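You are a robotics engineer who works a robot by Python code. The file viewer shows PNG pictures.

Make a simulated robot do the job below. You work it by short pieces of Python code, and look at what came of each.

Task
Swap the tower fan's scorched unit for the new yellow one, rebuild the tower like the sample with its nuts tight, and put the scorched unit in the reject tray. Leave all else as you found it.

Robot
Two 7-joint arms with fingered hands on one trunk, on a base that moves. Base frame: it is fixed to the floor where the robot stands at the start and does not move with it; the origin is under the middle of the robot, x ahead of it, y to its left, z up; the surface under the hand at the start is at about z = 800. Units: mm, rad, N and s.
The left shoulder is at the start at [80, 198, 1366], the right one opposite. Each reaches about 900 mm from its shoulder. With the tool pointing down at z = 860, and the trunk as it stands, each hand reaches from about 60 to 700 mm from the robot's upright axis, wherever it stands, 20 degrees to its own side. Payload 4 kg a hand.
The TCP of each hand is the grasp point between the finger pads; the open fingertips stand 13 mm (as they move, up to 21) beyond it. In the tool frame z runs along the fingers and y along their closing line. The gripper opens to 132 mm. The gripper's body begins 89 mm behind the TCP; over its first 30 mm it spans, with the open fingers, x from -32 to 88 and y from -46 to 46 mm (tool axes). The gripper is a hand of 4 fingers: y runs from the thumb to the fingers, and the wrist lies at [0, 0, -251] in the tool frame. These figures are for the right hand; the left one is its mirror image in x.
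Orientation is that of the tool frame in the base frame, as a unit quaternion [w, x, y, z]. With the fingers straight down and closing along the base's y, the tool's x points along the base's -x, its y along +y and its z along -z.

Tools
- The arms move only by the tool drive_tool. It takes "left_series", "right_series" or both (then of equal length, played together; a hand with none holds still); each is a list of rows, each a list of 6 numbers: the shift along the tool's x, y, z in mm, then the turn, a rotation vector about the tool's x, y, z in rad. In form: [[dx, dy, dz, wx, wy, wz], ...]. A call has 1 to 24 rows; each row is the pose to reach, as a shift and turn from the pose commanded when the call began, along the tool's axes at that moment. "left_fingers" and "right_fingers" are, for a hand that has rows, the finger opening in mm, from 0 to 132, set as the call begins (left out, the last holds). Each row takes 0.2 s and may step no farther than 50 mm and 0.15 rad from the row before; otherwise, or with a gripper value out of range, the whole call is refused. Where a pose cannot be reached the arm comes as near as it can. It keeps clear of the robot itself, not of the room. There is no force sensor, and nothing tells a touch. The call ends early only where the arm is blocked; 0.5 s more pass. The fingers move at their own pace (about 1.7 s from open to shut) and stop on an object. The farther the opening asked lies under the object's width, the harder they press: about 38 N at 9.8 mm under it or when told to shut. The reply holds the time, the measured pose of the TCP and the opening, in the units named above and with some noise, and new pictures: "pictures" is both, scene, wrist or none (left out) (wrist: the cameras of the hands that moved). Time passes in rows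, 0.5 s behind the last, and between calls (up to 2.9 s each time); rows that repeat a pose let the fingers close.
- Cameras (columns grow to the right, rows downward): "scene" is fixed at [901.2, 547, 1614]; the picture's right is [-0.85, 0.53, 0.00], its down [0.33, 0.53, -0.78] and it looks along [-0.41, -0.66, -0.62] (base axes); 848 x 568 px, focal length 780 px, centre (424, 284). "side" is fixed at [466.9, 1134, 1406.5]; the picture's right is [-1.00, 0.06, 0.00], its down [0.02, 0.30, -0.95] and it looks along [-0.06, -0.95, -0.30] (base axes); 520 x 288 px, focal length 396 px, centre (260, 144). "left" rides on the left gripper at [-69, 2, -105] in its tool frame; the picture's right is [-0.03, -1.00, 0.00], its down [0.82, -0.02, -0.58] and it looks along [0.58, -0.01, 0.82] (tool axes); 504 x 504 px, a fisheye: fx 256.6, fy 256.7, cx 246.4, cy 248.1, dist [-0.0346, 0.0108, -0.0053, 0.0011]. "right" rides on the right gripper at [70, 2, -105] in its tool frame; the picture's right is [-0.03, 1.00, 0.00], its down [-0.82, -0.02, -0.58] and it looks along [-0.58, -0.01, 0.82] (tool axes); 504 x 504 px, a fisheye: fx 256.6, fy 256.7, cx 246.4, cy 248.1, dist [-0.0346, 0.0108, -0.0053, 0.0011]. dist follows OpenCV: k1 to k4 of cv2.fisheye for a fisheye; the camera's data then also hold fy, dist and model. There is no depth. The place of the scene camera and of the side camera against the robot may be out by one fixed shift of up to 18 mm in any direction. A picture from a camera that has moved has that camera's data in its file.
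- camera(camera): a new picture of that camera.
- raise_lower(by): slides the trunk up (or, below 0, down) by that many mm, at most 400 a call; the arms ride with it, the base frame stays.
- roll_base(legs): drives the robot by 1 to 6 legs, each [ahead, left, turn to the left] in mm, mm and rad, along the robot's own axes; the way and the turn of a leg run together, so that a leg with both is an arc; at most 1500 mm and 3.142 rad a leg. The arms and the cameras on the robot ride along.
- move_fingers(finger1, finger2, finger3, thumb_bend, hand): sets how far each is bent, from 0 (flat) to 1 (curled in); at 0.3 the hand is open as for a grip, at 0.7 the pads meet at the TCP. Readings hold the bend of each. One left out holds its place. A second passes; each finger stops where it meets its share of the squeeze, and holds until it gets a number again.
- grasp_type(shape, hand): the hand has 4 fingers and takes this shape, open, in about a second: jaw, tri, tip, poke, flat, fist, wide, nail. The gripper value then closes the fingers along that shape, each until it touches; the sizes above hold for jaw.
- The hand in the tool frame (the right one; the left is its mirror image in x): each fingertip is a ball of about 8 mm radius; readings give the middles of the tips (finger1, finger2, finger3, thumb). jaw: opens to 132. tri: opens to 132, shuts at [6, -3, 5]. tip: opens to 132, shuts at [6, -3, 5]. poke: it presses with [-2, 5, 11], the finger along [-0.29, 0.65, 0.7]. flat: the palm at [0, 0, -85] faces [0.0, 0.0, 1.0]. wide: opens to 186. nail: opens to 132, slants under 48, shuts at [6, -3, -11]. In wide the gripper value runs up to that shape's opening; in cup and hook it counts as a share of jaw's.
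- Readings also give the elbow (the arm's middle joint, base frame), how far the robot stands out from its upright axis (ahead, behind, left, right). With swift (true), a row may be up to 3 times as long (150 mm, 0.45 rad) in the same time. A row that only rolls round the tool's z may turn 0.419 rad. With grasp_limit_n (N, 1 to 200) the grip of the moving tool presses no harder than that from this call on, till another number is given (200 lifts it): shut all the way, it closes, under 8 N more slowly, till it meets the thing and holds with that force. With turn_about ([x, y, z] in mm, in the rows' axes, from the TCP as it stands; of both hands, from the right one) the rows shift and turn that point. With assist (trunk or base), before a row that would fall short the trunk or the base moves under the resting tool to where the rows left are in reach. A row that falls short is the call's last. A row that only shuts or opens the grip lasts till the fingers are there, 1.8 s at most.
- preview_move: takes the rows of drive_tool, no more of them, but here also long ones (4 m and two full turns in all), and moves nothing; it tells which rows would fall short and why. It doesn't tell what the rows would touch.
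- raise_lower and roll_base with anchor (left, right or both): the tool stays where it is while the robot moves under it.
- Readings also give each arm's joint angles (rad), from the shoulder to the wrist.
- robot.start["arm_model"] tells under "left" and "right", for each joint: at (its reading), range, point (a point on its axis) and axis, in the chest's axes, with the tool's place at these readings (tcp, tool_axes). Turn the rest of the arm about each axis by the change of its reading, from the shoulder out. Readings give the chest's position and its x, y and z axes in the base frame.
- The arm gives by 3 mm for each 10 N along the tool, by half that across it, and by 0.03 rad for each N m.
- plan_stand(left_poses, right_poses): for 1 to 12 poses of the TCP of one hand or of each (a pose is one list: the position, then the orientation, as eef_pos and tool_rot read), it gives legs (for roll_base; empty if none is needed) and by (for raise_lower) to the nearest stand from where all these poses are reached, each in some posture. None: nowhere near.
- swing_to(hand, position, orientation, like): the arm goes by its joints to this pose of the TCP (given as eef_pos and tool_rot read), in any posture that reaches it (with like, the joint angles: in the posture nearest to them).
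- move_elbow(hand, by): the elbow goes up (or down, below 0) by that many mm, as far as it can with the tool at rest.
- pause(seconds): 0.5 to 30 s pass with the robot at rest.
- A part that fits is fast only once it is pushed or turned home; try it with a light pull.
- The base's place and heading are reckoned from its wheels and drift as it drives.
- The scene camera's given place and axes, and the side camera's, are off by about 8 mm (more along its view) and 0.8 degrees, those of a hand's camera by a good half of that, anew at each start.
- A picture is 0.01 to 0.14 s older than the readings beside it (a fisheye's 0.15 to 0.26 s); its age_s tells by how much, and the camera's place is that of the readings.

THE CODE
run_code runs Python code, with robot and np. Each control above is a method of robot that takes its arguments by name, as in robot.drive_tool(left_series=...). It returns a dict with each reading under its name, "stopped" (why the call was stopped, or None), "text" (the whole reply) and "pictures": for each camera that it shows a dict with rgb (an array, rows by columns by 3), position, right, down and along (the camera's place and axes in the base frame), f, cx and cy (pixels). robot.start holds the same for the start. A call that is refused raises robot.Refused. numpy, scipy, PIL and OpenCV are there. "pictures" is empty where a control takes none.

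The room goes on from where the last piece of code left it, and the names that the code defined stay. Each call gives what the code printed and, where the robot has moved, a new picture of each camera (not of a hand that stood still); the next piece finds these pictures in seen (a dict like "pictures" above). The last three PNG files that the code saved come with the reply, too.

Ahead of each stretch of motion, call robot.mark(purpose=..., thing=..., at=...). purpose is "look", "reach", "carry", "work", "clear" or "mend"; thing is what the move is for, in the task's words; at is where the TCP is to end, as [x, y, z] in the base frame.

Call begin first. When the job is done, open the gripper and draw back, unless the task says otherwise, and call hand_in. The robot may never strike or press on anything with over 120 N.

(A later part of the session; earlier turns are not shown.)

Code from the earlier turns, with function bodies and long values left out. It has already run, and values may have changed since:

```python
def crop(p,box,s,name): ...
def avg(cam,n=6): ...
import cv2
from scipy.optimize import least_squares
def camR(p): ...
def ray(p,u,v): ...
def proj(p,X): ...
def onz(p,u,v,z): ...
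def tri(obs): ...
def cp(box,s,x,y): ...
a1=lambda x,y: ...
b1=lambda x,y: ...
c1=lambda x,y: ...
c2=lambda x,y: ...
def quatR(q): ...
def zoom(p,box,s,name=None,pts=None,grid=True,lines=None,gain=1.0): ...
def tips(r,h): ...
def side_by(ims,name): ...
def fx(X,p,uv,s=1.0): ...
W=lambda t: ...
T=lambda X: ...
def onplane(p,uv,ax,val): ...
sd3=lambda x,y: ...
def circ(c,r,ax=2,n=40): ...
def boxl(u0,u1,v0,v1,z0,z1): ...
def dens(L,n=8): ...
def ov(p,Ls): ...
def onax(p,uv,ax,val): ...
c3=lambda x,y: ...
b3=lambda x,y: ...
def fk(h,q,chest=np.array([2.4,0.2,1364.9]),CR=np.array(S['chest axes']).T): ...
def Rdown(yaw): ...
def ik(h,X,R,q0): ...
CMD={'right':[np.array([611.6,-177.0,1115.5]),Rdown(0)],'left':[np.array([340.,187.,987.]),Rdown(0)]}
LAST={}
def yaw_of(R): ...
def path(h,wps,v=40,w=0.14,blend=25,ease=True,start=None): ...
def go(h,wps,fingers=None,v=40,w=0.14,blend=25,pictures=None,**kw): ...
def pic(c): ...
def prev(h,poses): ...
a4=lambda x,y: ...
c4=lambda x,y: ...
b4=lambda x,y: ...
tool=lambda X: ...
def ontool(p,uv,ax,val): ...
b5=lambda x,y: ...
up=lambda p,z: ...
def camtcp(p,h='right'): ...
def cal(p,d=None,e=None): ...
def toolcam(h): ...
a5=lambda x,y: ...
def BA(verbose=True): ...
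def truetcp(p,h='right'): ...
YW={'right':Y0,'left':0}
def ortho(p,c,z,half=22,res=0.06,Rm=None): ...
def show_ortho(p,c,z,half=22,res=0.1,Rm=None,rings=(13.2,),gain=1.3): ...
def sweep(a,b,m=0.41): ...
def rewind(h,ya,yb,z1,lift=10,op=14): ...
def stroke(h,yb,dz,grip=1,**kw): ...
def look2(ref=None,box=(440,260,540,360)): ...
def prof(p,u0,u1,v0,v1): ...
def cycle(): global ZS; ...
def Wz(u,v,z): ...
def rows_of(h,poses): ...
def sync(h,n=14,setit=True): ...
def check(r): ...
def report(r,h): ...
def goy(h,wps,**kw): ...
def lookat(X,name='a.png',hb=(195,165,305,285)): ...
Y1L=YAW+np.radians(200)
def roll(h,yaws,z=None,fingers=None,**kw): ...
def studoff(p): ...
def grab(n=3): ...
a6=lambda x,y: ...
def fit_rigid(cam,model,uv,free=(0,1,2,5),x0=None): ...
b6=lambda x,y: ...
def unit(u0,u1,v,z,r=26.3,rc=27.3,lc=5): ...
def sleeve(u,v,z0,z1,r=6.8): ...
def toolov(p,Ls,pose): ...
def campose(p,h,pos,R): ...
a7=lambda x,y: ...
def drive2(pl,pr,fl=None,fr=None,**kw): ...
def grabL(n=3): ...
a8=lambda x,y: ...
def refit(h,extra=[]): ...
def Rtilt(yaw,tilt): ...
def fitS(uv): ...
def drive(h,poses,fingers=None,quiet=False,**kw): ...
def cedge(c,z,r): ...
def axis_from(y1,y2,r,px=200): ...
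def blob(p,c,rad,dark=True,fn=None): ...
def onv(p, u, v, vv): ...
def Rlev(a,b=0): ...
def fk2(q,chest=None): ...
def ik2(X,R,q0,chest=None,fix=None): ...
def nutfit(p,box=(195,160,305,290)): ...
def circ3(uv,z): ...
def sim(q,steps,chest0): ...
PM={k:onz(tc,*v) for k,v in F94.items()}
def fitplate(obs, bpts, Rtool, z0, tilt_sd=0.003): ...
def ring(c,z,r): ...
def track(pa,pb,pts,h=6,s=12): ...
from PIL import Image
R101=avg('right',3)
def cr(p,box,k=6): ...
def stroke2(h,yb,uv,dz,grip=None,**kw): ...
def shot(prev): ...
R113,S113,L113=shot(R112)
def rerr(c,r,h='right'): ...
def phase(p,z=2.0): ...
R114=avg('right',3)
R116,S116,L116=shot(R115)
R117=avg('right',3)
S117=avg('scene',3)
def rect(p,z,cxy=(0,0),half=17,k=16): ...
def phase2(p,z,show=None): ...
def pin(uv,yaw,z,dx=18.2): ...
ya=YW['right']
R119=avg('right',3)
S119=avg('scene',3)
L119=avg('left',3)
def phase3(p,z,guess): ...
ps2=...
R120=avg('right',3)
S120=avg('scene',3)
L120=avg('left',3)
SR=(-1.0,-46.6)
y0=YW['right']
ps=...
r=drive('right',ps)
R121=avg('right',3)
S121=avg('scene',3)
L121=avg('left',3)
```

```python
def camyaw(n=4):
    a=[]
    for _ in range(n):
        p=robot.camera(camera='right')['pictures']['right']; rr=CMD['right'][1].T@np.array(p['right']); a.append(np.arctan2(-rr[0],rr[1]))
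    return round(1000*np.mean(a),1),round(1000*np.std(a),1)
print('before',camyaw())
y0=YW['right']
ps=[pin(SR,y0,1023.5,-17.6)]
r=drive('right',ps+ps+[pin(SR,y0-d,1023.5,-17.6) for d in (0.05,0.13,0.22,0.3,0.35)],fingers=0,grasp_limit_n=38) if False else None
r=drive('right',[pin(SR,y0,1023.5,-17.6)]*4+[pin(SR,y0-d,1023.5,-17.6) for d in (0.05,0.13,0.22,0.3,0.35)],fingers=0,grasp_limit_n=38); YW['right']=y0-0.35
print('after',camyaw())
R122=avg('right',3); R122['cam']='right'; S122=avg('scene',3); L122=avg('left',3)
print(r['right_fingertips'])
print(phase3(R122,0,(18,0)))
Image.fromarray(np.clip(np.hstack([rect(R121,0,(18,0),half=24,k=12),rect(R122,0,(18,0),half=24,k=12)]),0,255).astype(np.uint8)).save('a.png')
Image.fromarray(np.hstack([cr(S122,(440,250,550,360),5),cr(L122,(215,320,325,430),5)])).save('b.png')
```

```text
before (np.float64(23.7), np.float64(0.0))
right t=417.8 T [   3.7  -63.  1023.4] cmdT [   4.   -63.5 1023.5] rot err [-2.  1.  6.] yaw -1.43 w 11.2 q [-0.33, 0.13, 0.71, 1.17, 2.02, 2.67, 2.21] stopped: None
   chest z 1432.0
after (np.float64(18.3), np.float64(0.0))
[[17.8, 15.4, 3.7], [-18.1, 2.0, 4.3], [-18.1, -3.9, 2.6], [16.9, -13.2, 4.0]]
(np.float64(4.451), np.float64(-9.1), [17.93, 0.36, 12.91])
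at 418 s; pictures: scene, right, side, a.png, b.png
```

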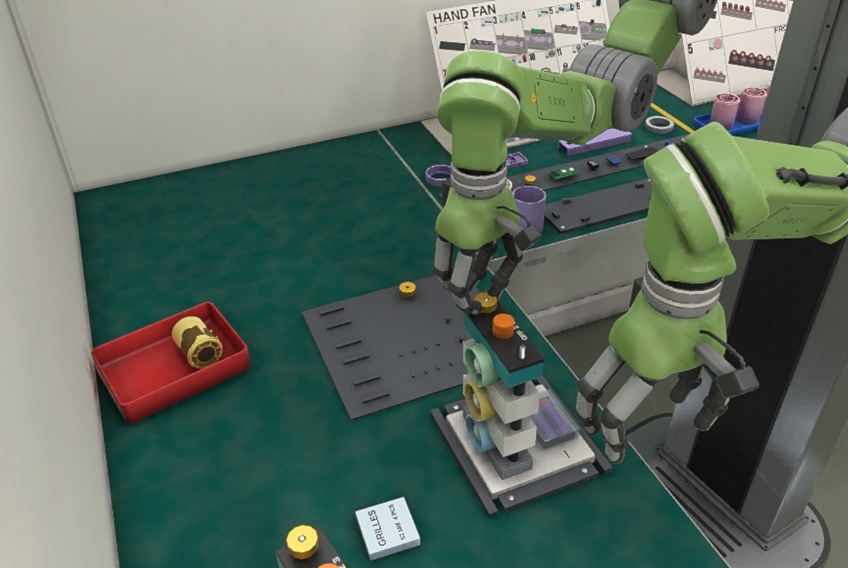

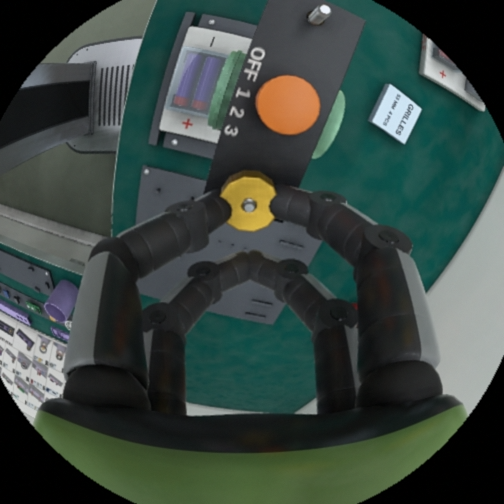

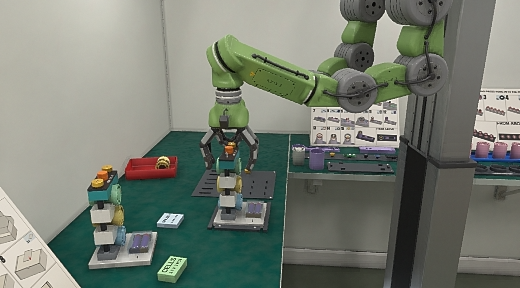

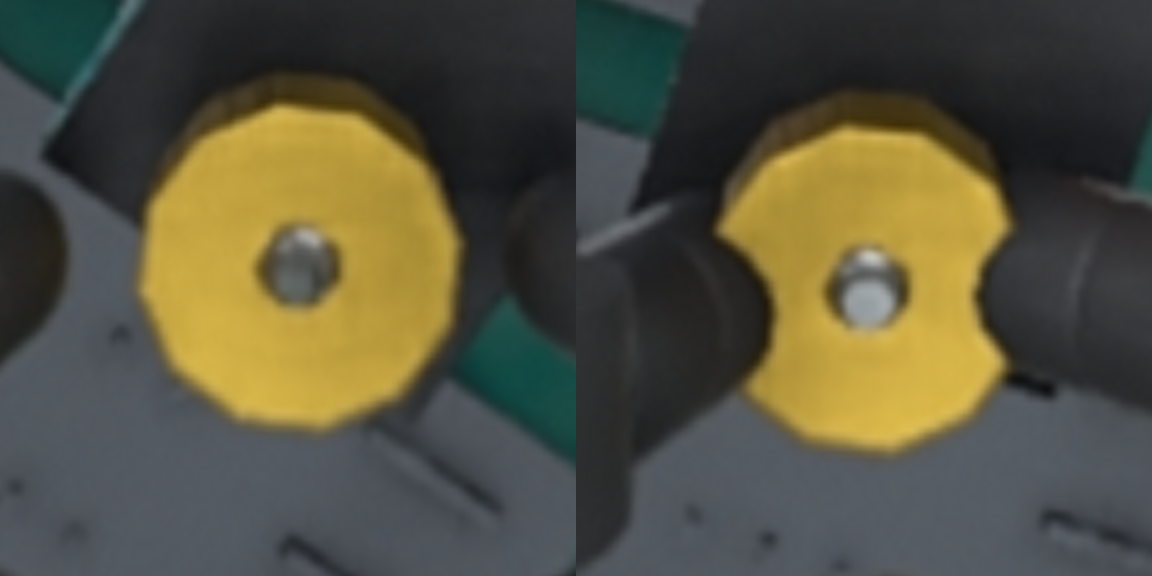

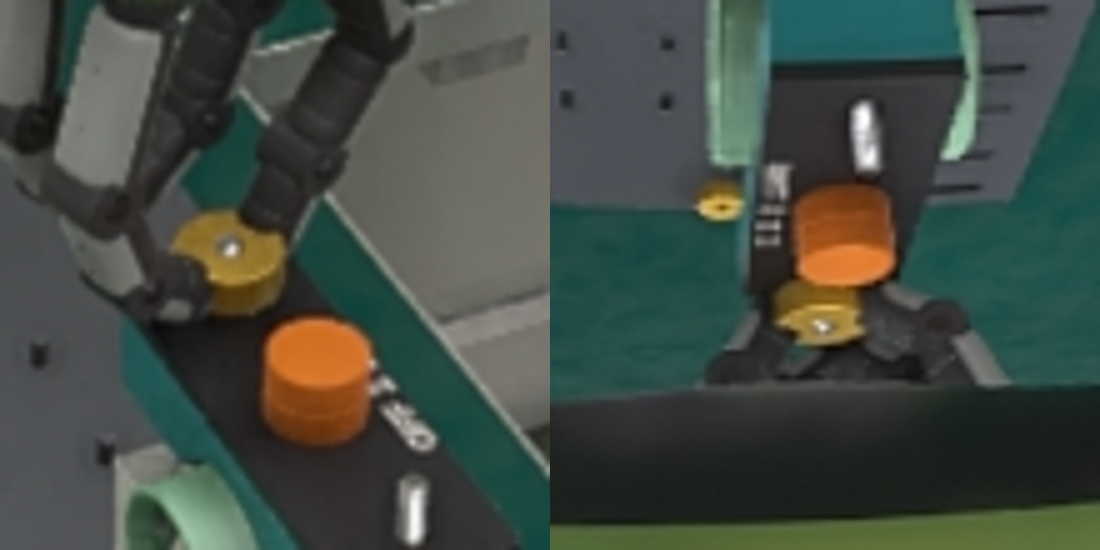

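```python
y0=YW['right']
r=drive('right',[pin(SR,y0-d,1023.5,-17.6) for d in (0.05,0.13,0.22,0.3,0.35)]); YW['right']=y0-0.35
print('after',camyaw(1))
R123=avg('right',3); R123['cam']='right'; S123=avg('scene',3); L123=avg('left',3)
print(r['right_fingertips'])
print(phase3(R123,0,(18,0)))
Image.fromarray(np.clip(np.hstack([rect(R122,0,(18,0),half=24,k=12),rect(R123,0,(18,0),half=24,k=12)]),0,255).astype(np.uint8)).save('a.png')
Image.fromarray(np.hstack([cr(S123,(440,250,550,360),5),cr(L123,(215,320,325,430),5)])).save('b.png')
```

```text
right t=419.2 T [  -1.5  -68.  1026.1] cmdT [  -2.1  -64.2 1023.5] rot err [ 1. -2.  4.] yaw -1.79 w 0.0 q [-0.33, 0.14, 0.66, 1.23, 1.95, 2.75, 2.49] stopped: None
   chest z 1432.4
after (np.float64(23.0), np.float64(0.0))
[[18.9, 13.9, 4.4], [-17.8, 5.7, 5.3], [-18.2, -6.1, 5.5], [16.6, -7.0, 4.4]]
(np.float64(4.422), np.float64(-0.6), [33.01, -0.71, 13.17])
at 420 s; pictures: scene, right, side, a.png, b.png
```

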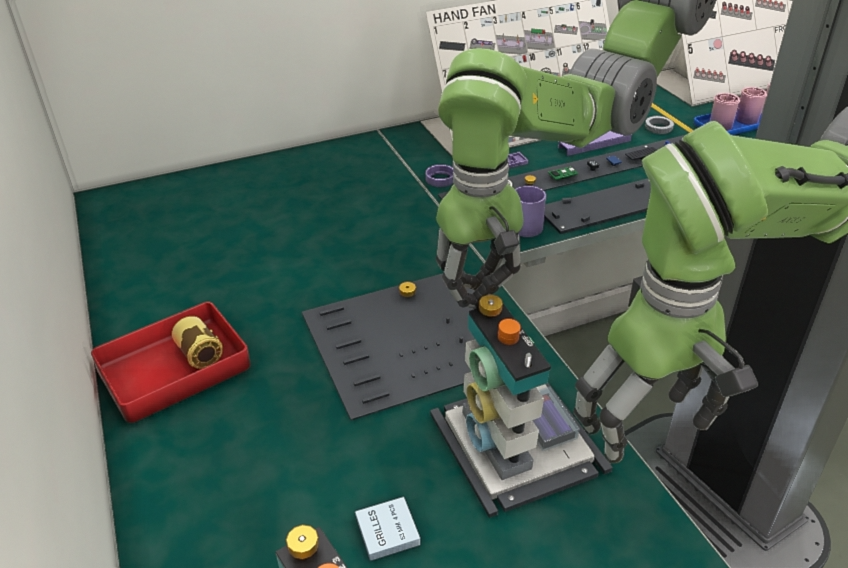

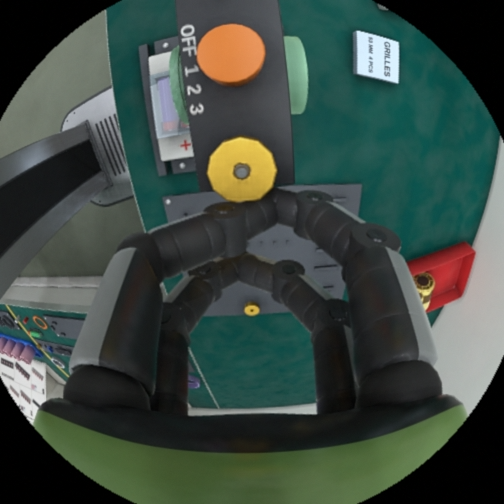

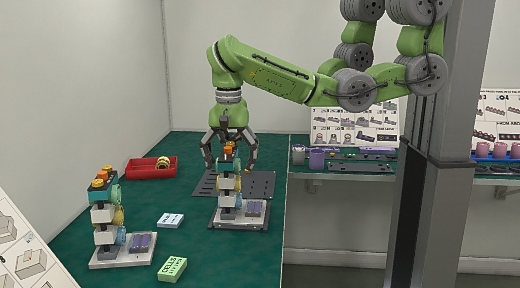

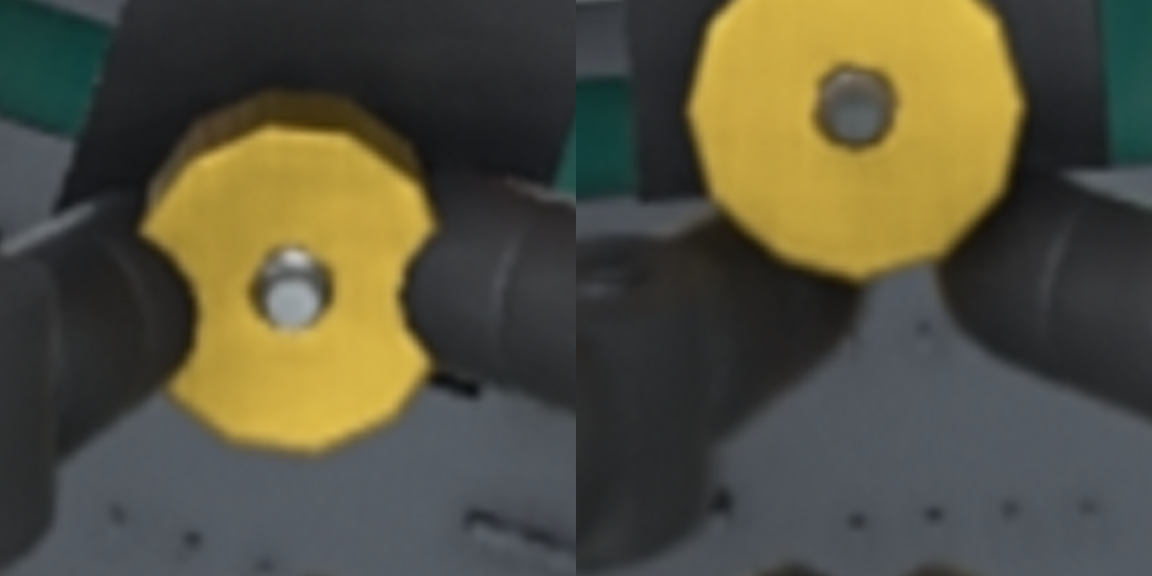

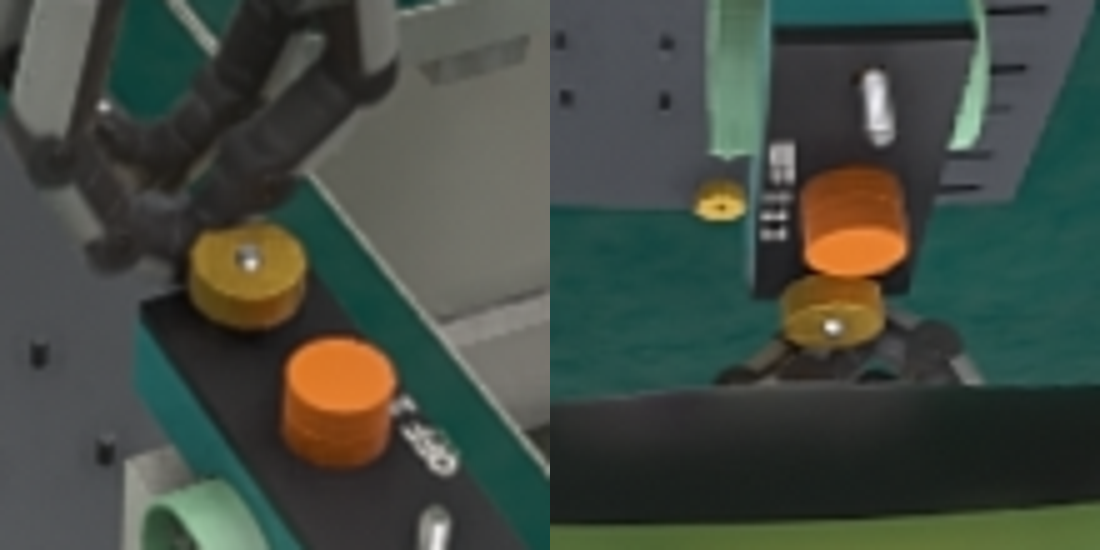

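```python
y0=YW['right']
ps=[pin(SR,y0,z,-17.6-d) for d,z in ((2.5,1024.5),(5.5,1025),(8.5,1025),(11.5,1025),(14,1025),(16,1025.5),(17.5,1026))]
robot.mark(purpose='mend',thing='tower',at=ps[-1][0].tolist())
r=drive('right',ps)
R124=avg('right',3); R124['cam']='right'; S124=avg('scene',3); L124=avg('left',3)
print(r['right_fingertips'])
print(phase3(R124,1,(36,0)), np.degrees(y0))
Image.fromarray(np.hstack([cr(S120,(420,270,620,520),3),cr(S123,(420,270,620,520),3),cr(S124,(420,270,620,520),3)])).save('a.png')
Image.fromarray(np.hstack([cr(S124,(440,250,550,360),5),cr(L124,(215,320,325,430),5)])).save('b.png')
```

```text
right t=422.0 T [  -2.3  -81.6 1025.2] cmdT [  -3.2  -81.6 1026. ] rot err [-1.  2.  1.] yaw -1.79 w 0.0 q [-0.3, 0.09, 0.71, 1.24, 1.92, 2.78, 2.44] stopped: None
   chest z 1432.3
[[17.5, 8.7, 3.5], [-18.5, -3.2, 0.6], [-17.6, -6.9, 6.7], [17.7, 6.8, -2.6]]
(np.float64(3.303), np.float64(-1.8), [36.97, -0.08, 12.48]) -102.55944532841735
at 422 s; pictures: scene, right, side, a.png, b.png
```

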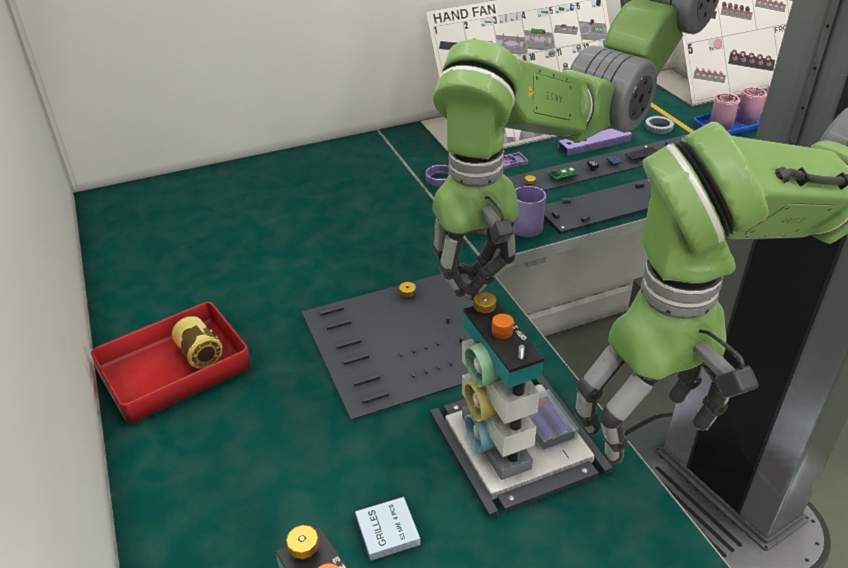

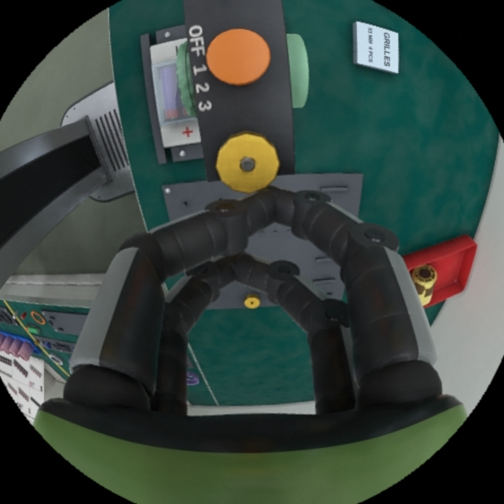

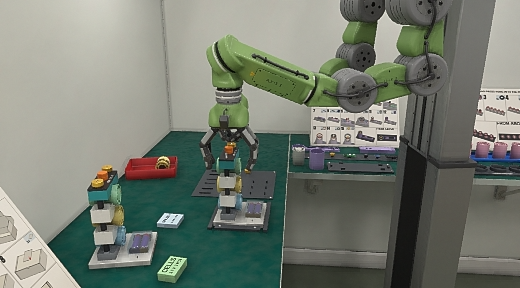

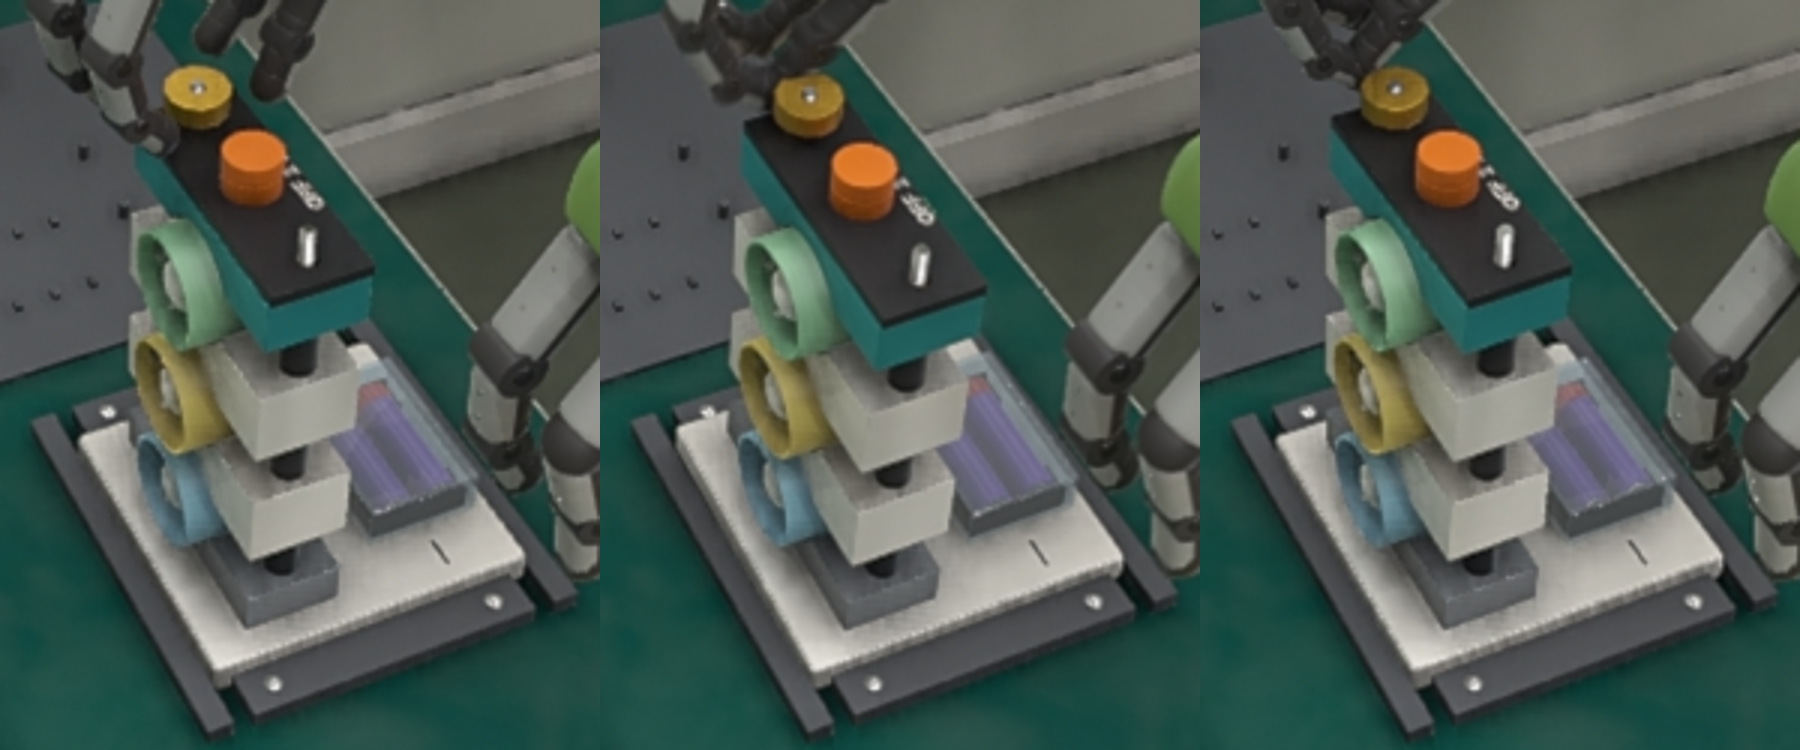

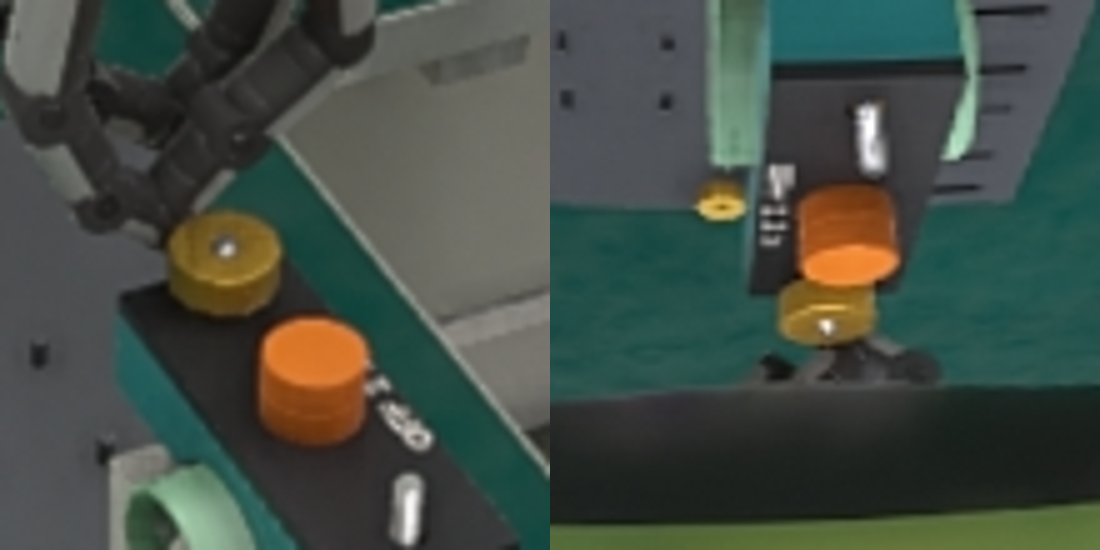

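```python
def protr(p,z,guess):
    c,ph,(x,y,rad)=phase3(p,z,guess)
    zz=(103.8+z)*12.45/rad-103.8
    a=rect(p,z,(x,y),half=6,k=30)
    return (x,y,rad,round(zz,1),ph),a
ims=[]
for k,z,g in (('R2',3,(0,0)),('R114',2,(0,-1)),('R117',-2,(1,0)),('R119',-1,(-8,-4)),('R120',-1,(9,1))):
    info,a=protr(globals()[k],z,g); print(k,info)
    a=np.clip(a,0,255).astype(np.uint8).copy(); a[180,:]=(255,0,0); a[:,180]=(255,0,0)
    for j in range(-5,6): a[180+30*j,:12]=(255,0,0)
    ims.append(a)
Image.fromarray(np.hstack(ims)).save('a.png')
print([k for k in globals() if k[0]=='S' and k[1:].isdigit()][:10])
S00=robot.start['pictures']['scene'] if 'scene' in robot.start.get('pictures',{}) else None
if S00 is not None: Image.fromarray(np.hstack([cr(S00,(455,275,555,385),7),cr(S124,(455,275,555,385),7)])).save('b.png')
```

```text
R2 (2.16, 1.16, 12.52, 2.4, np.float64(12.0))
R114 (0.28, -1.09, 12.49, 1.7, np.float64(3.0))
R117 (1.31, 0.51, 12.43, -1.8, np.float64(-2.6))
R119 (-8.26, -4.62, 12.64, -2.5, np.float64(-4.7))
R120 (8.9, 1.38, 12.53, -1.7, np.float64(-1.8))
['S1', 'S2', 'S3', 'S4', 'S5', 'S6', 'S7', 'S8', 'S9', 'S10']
at 422 s; pictures: a.png, b.png
```

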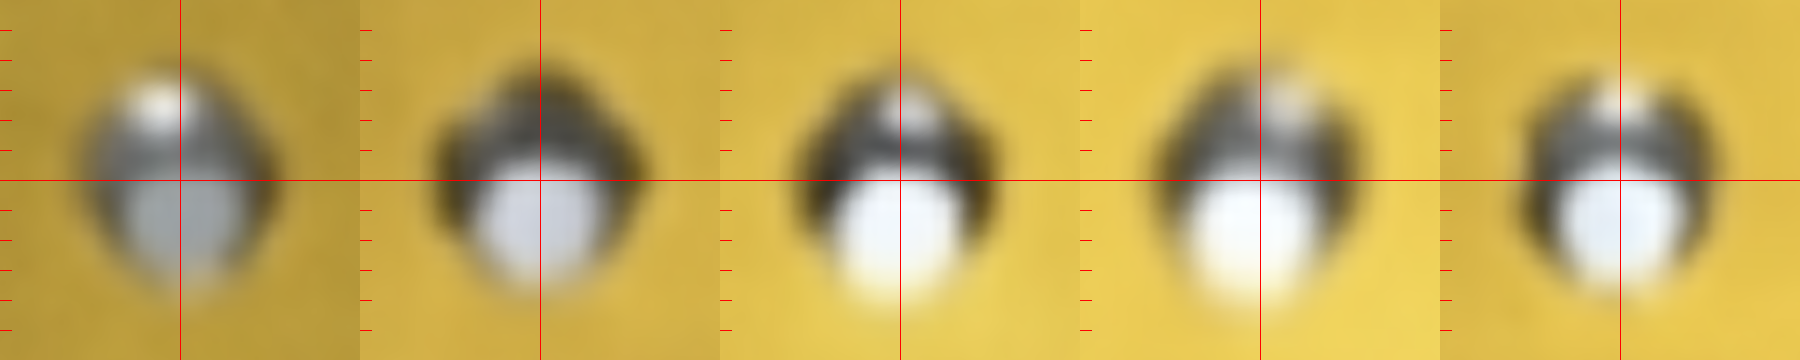

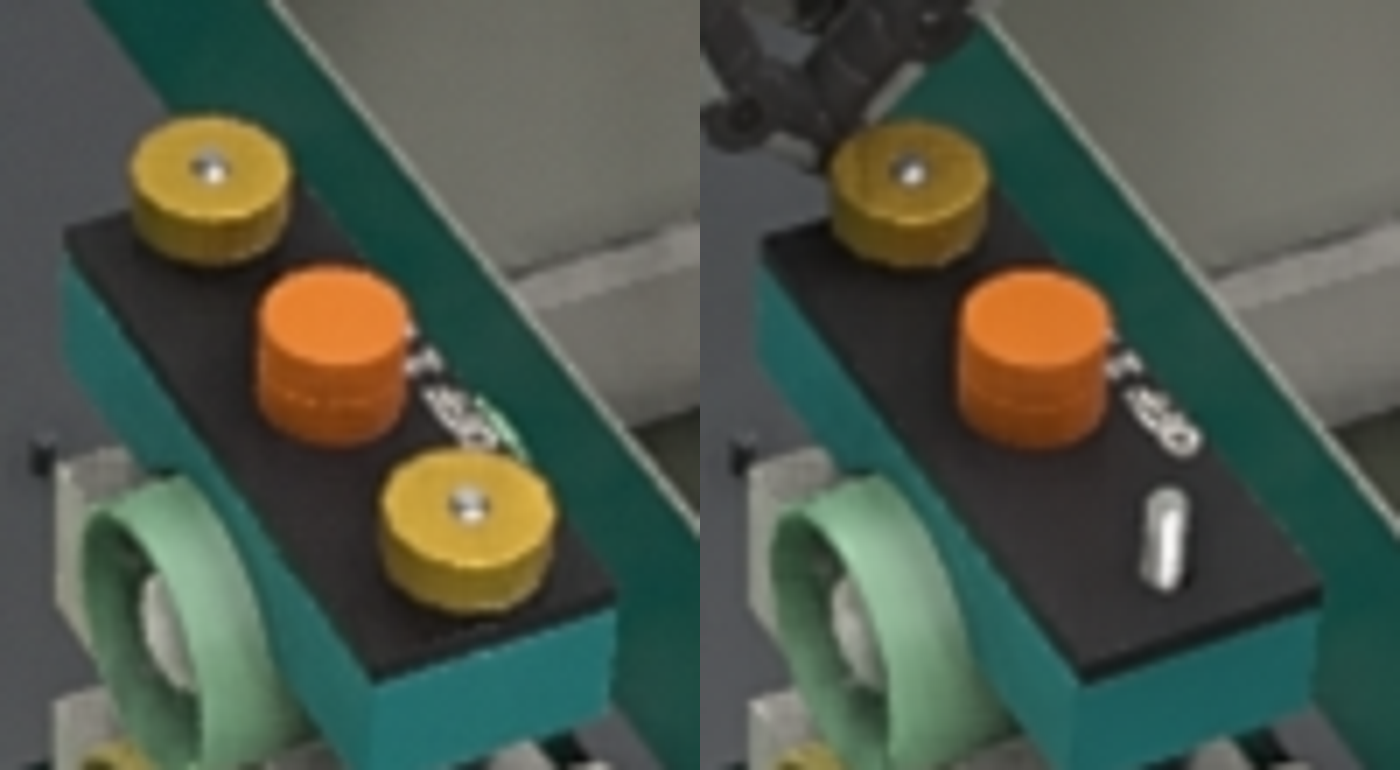

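```python
def yblob(p,c,rad=14):
    x,y=int(c[0]),int(c[1]); a=p['rgb'][y-rad:y+rad,x-rad:x+rad].astype(float); yel=(a[...,0]+a[...,1])/2-a[...,2]; w=np.clip(yel-25,0,60)
    ys,xs=np.mgrid[y-rad:y+rad,x-rad:x+rad]; return (w*xs).sum()/w.sum(),(w*ys).sum()/w.sum()
for p,c in ((R124,(252,302)),(R120,(213,311)),(R114,(417,222)),(R116,(62,193)),(R113,(285,311))):
    p['cam']='right'; uv=yblob(p,c); print(np.round(uv,1),T(onz(cal(p),*uv,814)).round(1))
```

```text
[251.6 301.7] [ -13.5 -347.6  814. ]
[212.6 310.3] [ -13.4 -350.   814. ]
[416.2 221.9] [ -15.1 -349.1  814. ]
[ 61.2 193.2] [ -24.5 -345.1  814. ]
[284.8 310.4] [ -26.1 -347.8  814. ]
at 422 s; pictures: none, as the robot has not moved
```

```python
def ypath(h,wps,**kw):
    p,y=CMD[h][0],YW[h]; out=[]
    for q,yy in wps:
        n=int(np.ceil(abs(yy-y)/1.0)) or 1
        for k in range(1,n+1): out.append((p+(np.asarray(q)-p)*k/n,Rdown(y+(yy-y)*k/n)))
        p,y=np.asarray(q,float),yy
    return path(h,out,**kw)
y0=YW['right']; YP=0.80
wps=[(Wz(-5,-125,1032),y0+0.25),(Wz(-13,-310,930),y0+1.9),(Wz(-15,-346,852),YP)]
ps=ypath('right',wps,v=30,w=0.135,blend=40); print(len(ps))
print(robot.preview_move(right_series=rows_of('right',ps))['text'][:600])
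print([T(p[0]).round(0).tolist() for p in ps])
```

```text
21
every row is in reach
right fingertips at the last pose, as now bent (base frame): [[389.0, -330.0, 848.0], [422.0, -312.0, 851.0], [425.0, -315.0, 846.0], [390.0, -331.0, 854.0]]
[[-4.0, -93.0, 1028.0], [-5.0, -114.0, 1029.0], [-5.0, -133.0, 1026.0], [-6.0, -149.0, 1019.0], [-7.0, -164.0, 1011.0], [-7.0, -178.0, 1003.0], [-8.0, -193.0, 994.0], [-9.0, -208.0, 986.0], [-9.0, -223.0, 978.0], [-10.0, -238.0, 970.0], [-11.0, -253.0, 962.0], [-11.0, -267.0, 954.0], [-12.0, -282.0, 945.0], [-12.0, -297.0, 937.0], [-13.0, -309.0, 926.0], [-13.0, -318.0, 913.0], [-14.0, -325.0, 898.0], [-14.0, -332.0, 883.0], [-15.0, -339.0, 868.0], [-15.0, -344.0, 857.0], [-15.0, -346.0, 852.0]]
at 422 s; pictures: scene, side
```

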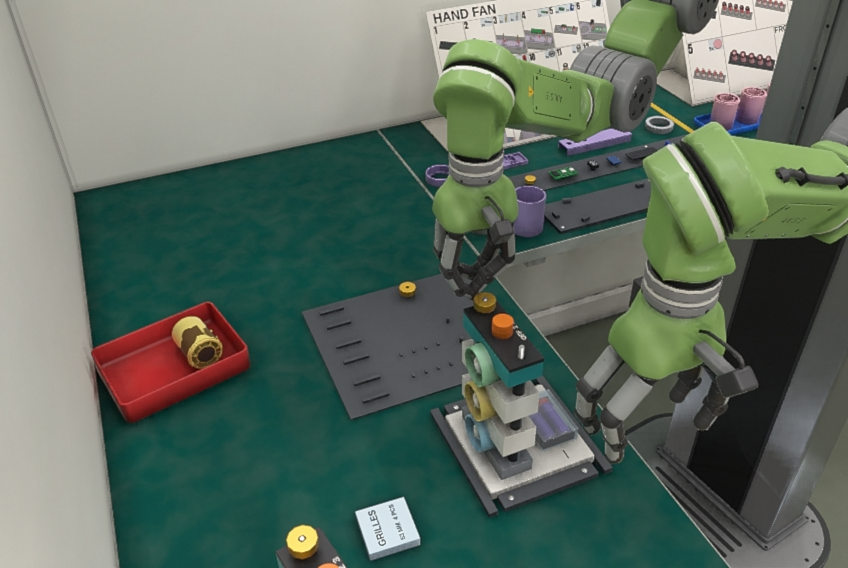

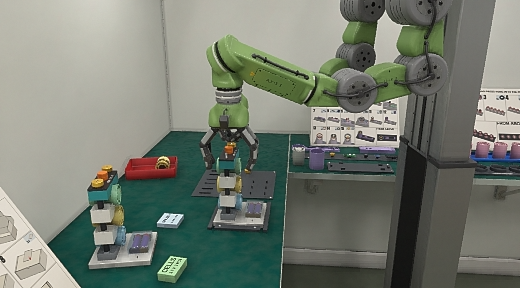

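```python
robot.mark(purpose='reach',thing='nut',at=Wz(-15,-346,820.5).tolist())
r=drive('right',ps[:2])
r=drive('right',ps[2:],fingers=22); YW['right']=YP
R125=avg('right',3); R125['cam']='right'
print(phase3(R125,32,(0,0)))
Image.fromarray(np.clip(rect(R125,32,(0,0),half=30,k=12),0,255).astype(np.uint8)).save('a.png')
```

```text
right t=423.1 T [  -4.8 -115.1 1028.1] cmdT [  -4.6 -114.3 1028.8] rot err [0. 3. 0.] yaw -1.59 w 0.0 q [-0.24, -0.06, 0.93, 1.13, 2.0, 2.69, 2.26] stopped: None
   chest z 1432.2
right t=428.1 T [ -15.6 -347.6  851.2] cmdT [ -15. -346.  852.] rot err [ 4.  2. -1.] yaw 0.80 w 22.0 q [0.33, -0.22, 0.87, 0.87, 2.57, 1.84, -0.14] stopped: None
   chest z 1432.4
(np.float64(1.837), np.float64(-10.1), [-1.58, 0.2, 12.56])
at 428 s; pictures: scene, right, side, a.png
```

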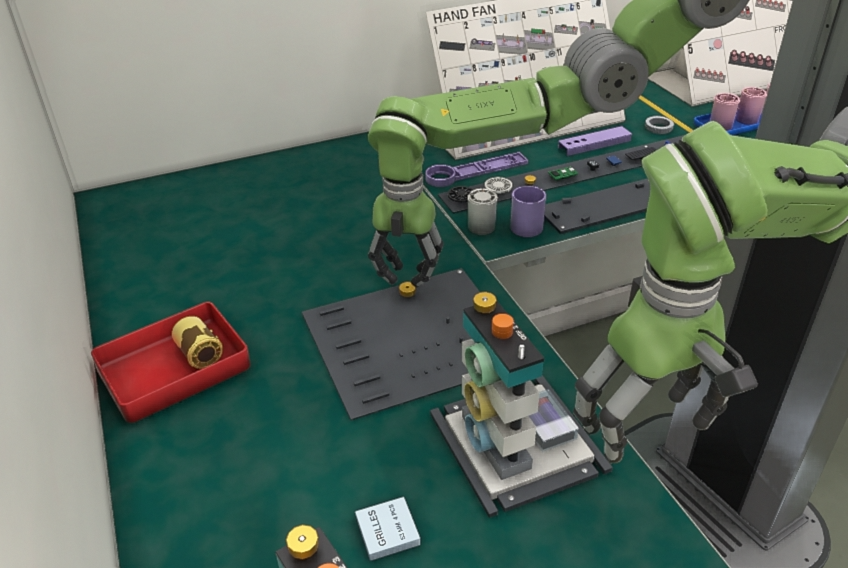

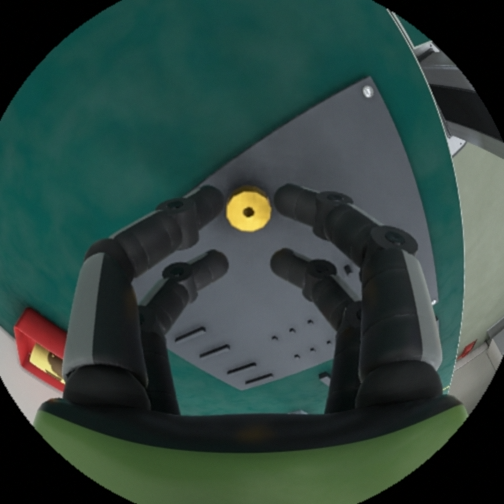

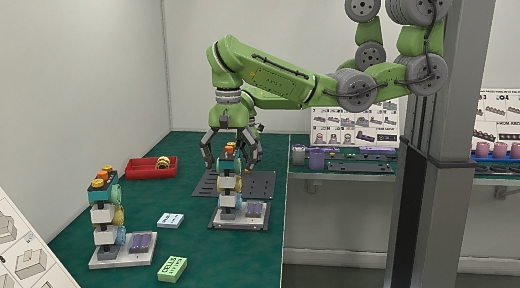

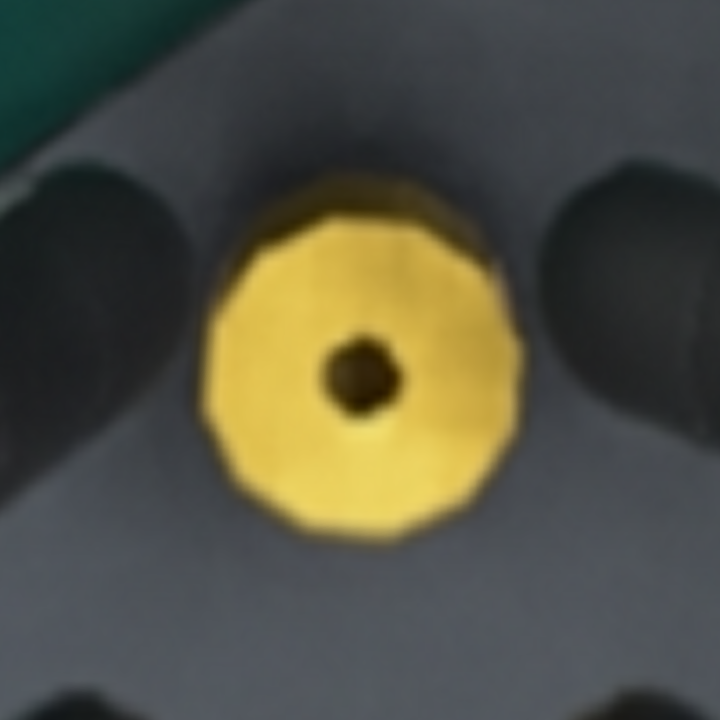

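```python
Rp=Rdown(YP)
pb=np.array(LAST['r']['right_eef_pos'])+Rp@np.array([-2.0,-0.1,0]); pb=0.6*pb+0.4*(CMD['right'][0]+Rp@np.array([-2.0,-0.1,0])); print(T(pb))
robot.mark(purpose='reach',thing='nut',at=up(pb,820).tolist())
r=drive('right',[(up(pb,843),Rp),(up(pb,831),Rp),(up(pb,823),Rp),(up(pb,820),Rp)])
R126=avg('right',2); R126['cam']='right'
print(phase3(R126,1,(0,0)))
```

```text
[ -14.1 -345.4  851.5]
right t=429.3 T [ -14.8 -345.6  820.2] cmdT [ -14.1 -345.4  820. ] rot err [ 6.  2. -1.] yaw 0.80 w 22.0 q [0.32, -0.15, 0.76, 0.82, 2.62, 1.72, -0.08] stopped: None
   chest z 1432.4
(np.float64(0.969), np.float64(-10.6), [1.95, 1.05, 12.59])
at 429 s; pictures: scene, right, side
```

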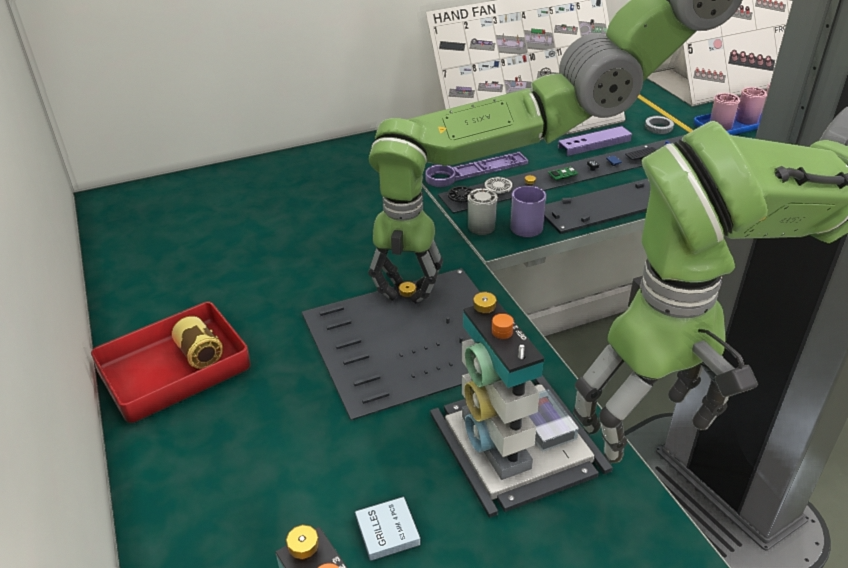

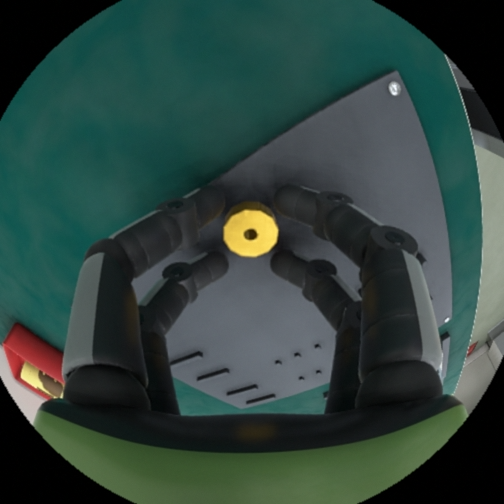

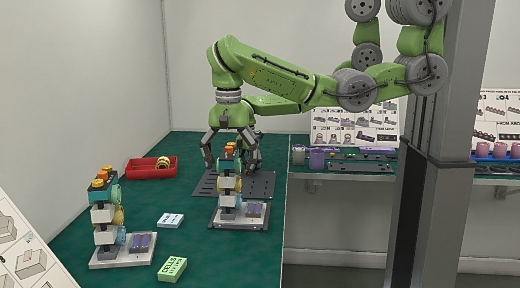

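```python
p0=CMD['right'][0]
r=drive('right',[(p0,Rp)],fingers=0,grasp_limit_n=12)
robot.mark(purpose='carry',thing='nut',at=Wz(-0.7,44.5,1030).tolist())
r=drive('right',[(up(p0,826),Rp),(up(p0,838),Rp),(up(p0,856),Rp)])
R127=avg('right',3); R127['cam']='right'; print(r['right_fingertips'])
o,hh=nutfit(R127); print(circ3(hh,1.0), hh.mean(0))
Image.fromarray(np.hstack([cr(R101,(195,180,305,290),5),cr(R127,(195,180,305,290),5)])).save('a.png')
wps=[(Wz(-10,-270,1000),YP+0.75),(Wz(-4,-130,1085),YP+1.6),(Wz(-0.7,25,1085),Y1L-0.2),(Wz(-0.7,44.5,1066),Y1L)]
psB=ypath('right',wps,v=34,w=0.135,blend=35); print(len(psB))
print(robot.preview_move(right_series=rows_of('right',psB[:24]))['text'][:600])
print([T(p[0]).round(0).tolist() for p in psB])
```

```text
right t=430.6 T [ -13.7 -344.4  819.9] cmdT [ -14.1 -345.4  820. ] rot err [ 4.  2. -1.] yaw 0.80 w 0.0 q [0.32, -0.16, 0.76, 0.83, 2.62, 1.72, -0.08] stopped: None
   chest z 1432.5
right t=431.7 T [ -13.5 -345.4  855.7] cmdT [ -14.1 -345.4  856. ] rot err [ 4. -0. -1.] yaw 0.80 w 0.0 q [0.32, -0.22, 0.87, 0.88, 2.56, 1.85, -0.14] stopped: None
   chest z 1432.4
[[17.8, 5.2, 3.0], [-17.7, 1.4, 3.9], [-17.8, -4.5, 4.3], [19.5, -0.2, 4.0]]
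[-1.06, 0.64, 3.63] [249.8 239.4]
21
every row is in reach
right fingertips at the last pose, as now bent (base frame): [[501.0, 59.0, 1063.0], [465.0, 56.0, 1062.0], [464.0, 61.0, 1062.0], [501.0, 66.0, 1062.0]]
[[-14.0, -339.0, 868.0], [-13.0, -326.0, 893.0], [-12.0, -313.0, 918.0], [-12.0, -300.0, 943.0], [-11.0, -287.0, 968.0], [-10.0, -272.0, 991.0], [-9.0, -255.0, 1009.0], [-8.0, -234.0, 1022.0], [-8.0, -212.0, 1035.0], [-7.0, -191.0, 1048.0], [-6.0, -170.0, 1061.0], [-5.0, -148.0, 1074.0], [-4.0, -125.0, 1082.0], [-3.0, -99.0, 1085.0], [-3.0, -72.0, 1085.0], [-2.0, -45.0, 1085.0], [-2.0, -17.0, 1085.0], [-1.0, 9.0, 1084.0], [-1.0, 29.0, 1078.0], [-1.0, 40.0, 1070.0], [-1.0, 44.0, 1066.0]]
at 432 s; pictures: scene, right, side, a.png
```

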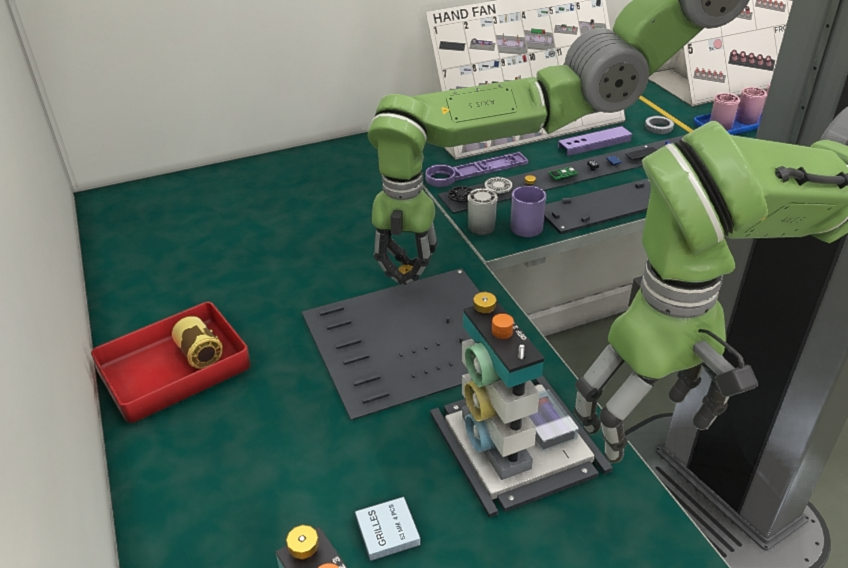

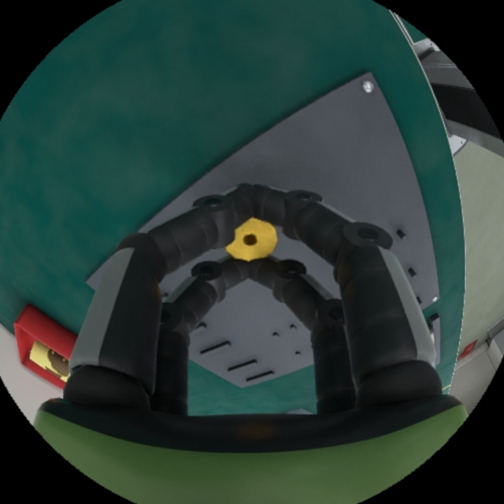

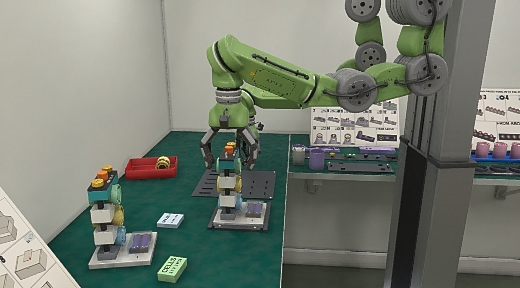

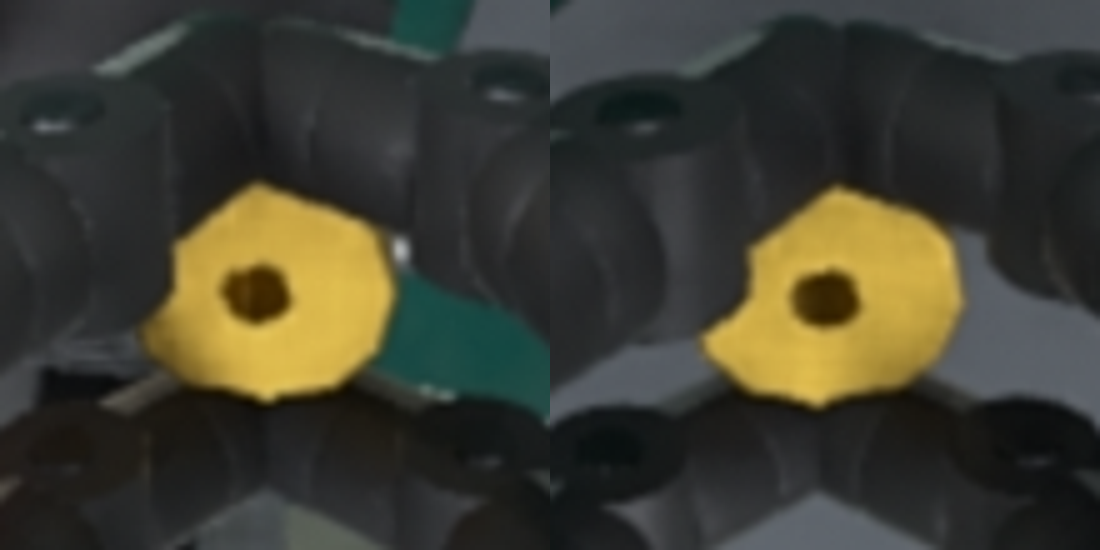

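```python
wps=[(Wz(-10,-270,1000),YP+0.75),(Wz(-4,-130,1082),YP+1.6),(Wz(0.3,30,1080),Y1L-0.2),(Wz(0.3,45.7,1053),Y1L)]
psB=ypath('right',wps,v=34,w=0.135,blend=28); print(len(psB),[T(p[0]).round(0).tolist() for p in psB[-6:]])
r=drive('right',psB); YW['right']=Y1L
R128=avg('right',4); R128['cam']='right'; S128=avg('scene',4); L128=avg('left',4); L128['cam']='left'
o,hh=nutfit(R128); print(circ3(hh,1.0), hh.mean(0))
Image.fromarray(R128['rgb'].astype(np.uint8)).resize((1512,1512),Image.BICUBIC).crop((450,300,1512,900)).save('a.png')
Image.fromarray(np.hstack([cr(S128,(470,280,580,390),5),cr(L128,(215,300,325,410),5)])).save('b.png')
print(PM)
```

```text
21 [[-2.0, -42.0, 1081.0], [-1.0, -13.0, 1081.0], [-0.0, 14.0, 1080.0], [0.0, 34.0, 1071.0], [0.0, 42.0, 1059.0], [0.0, 46.0, 1053.0]]
right t=437.1 T [   1.3   44.6 1052.1] cmdT [   0.3   45.7 1053. ] rot err [-2.  2.  2.] yaw -2.95 w 0.0 q [-0.52, 0.25, 1.17, 0.37, 2.34, 2.23, -2.04] stopped: None
   chest z 1427.1
[0.26, -0.83, 3.7] [246.8 237.2]
{'pm': array([ 49.4, -20.6,  42. ]), 'mm': array([48.7, 23. , 42. ]), 'pp': array([-66.8, -21.9,  42. ]), 'mp': array([-67.6,  22.6,  42. ]), 'tl': array([-53.4,   0.6,  23.3]), 'tr': array([37.3,  0.4, 23.3]), 'O': array([-27.7,  18. ,  42. ]), 'b': array([-7.7,  0.4, 21.6])}
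at 437 s; pictures: scene, right, side, a.png, b.png
```

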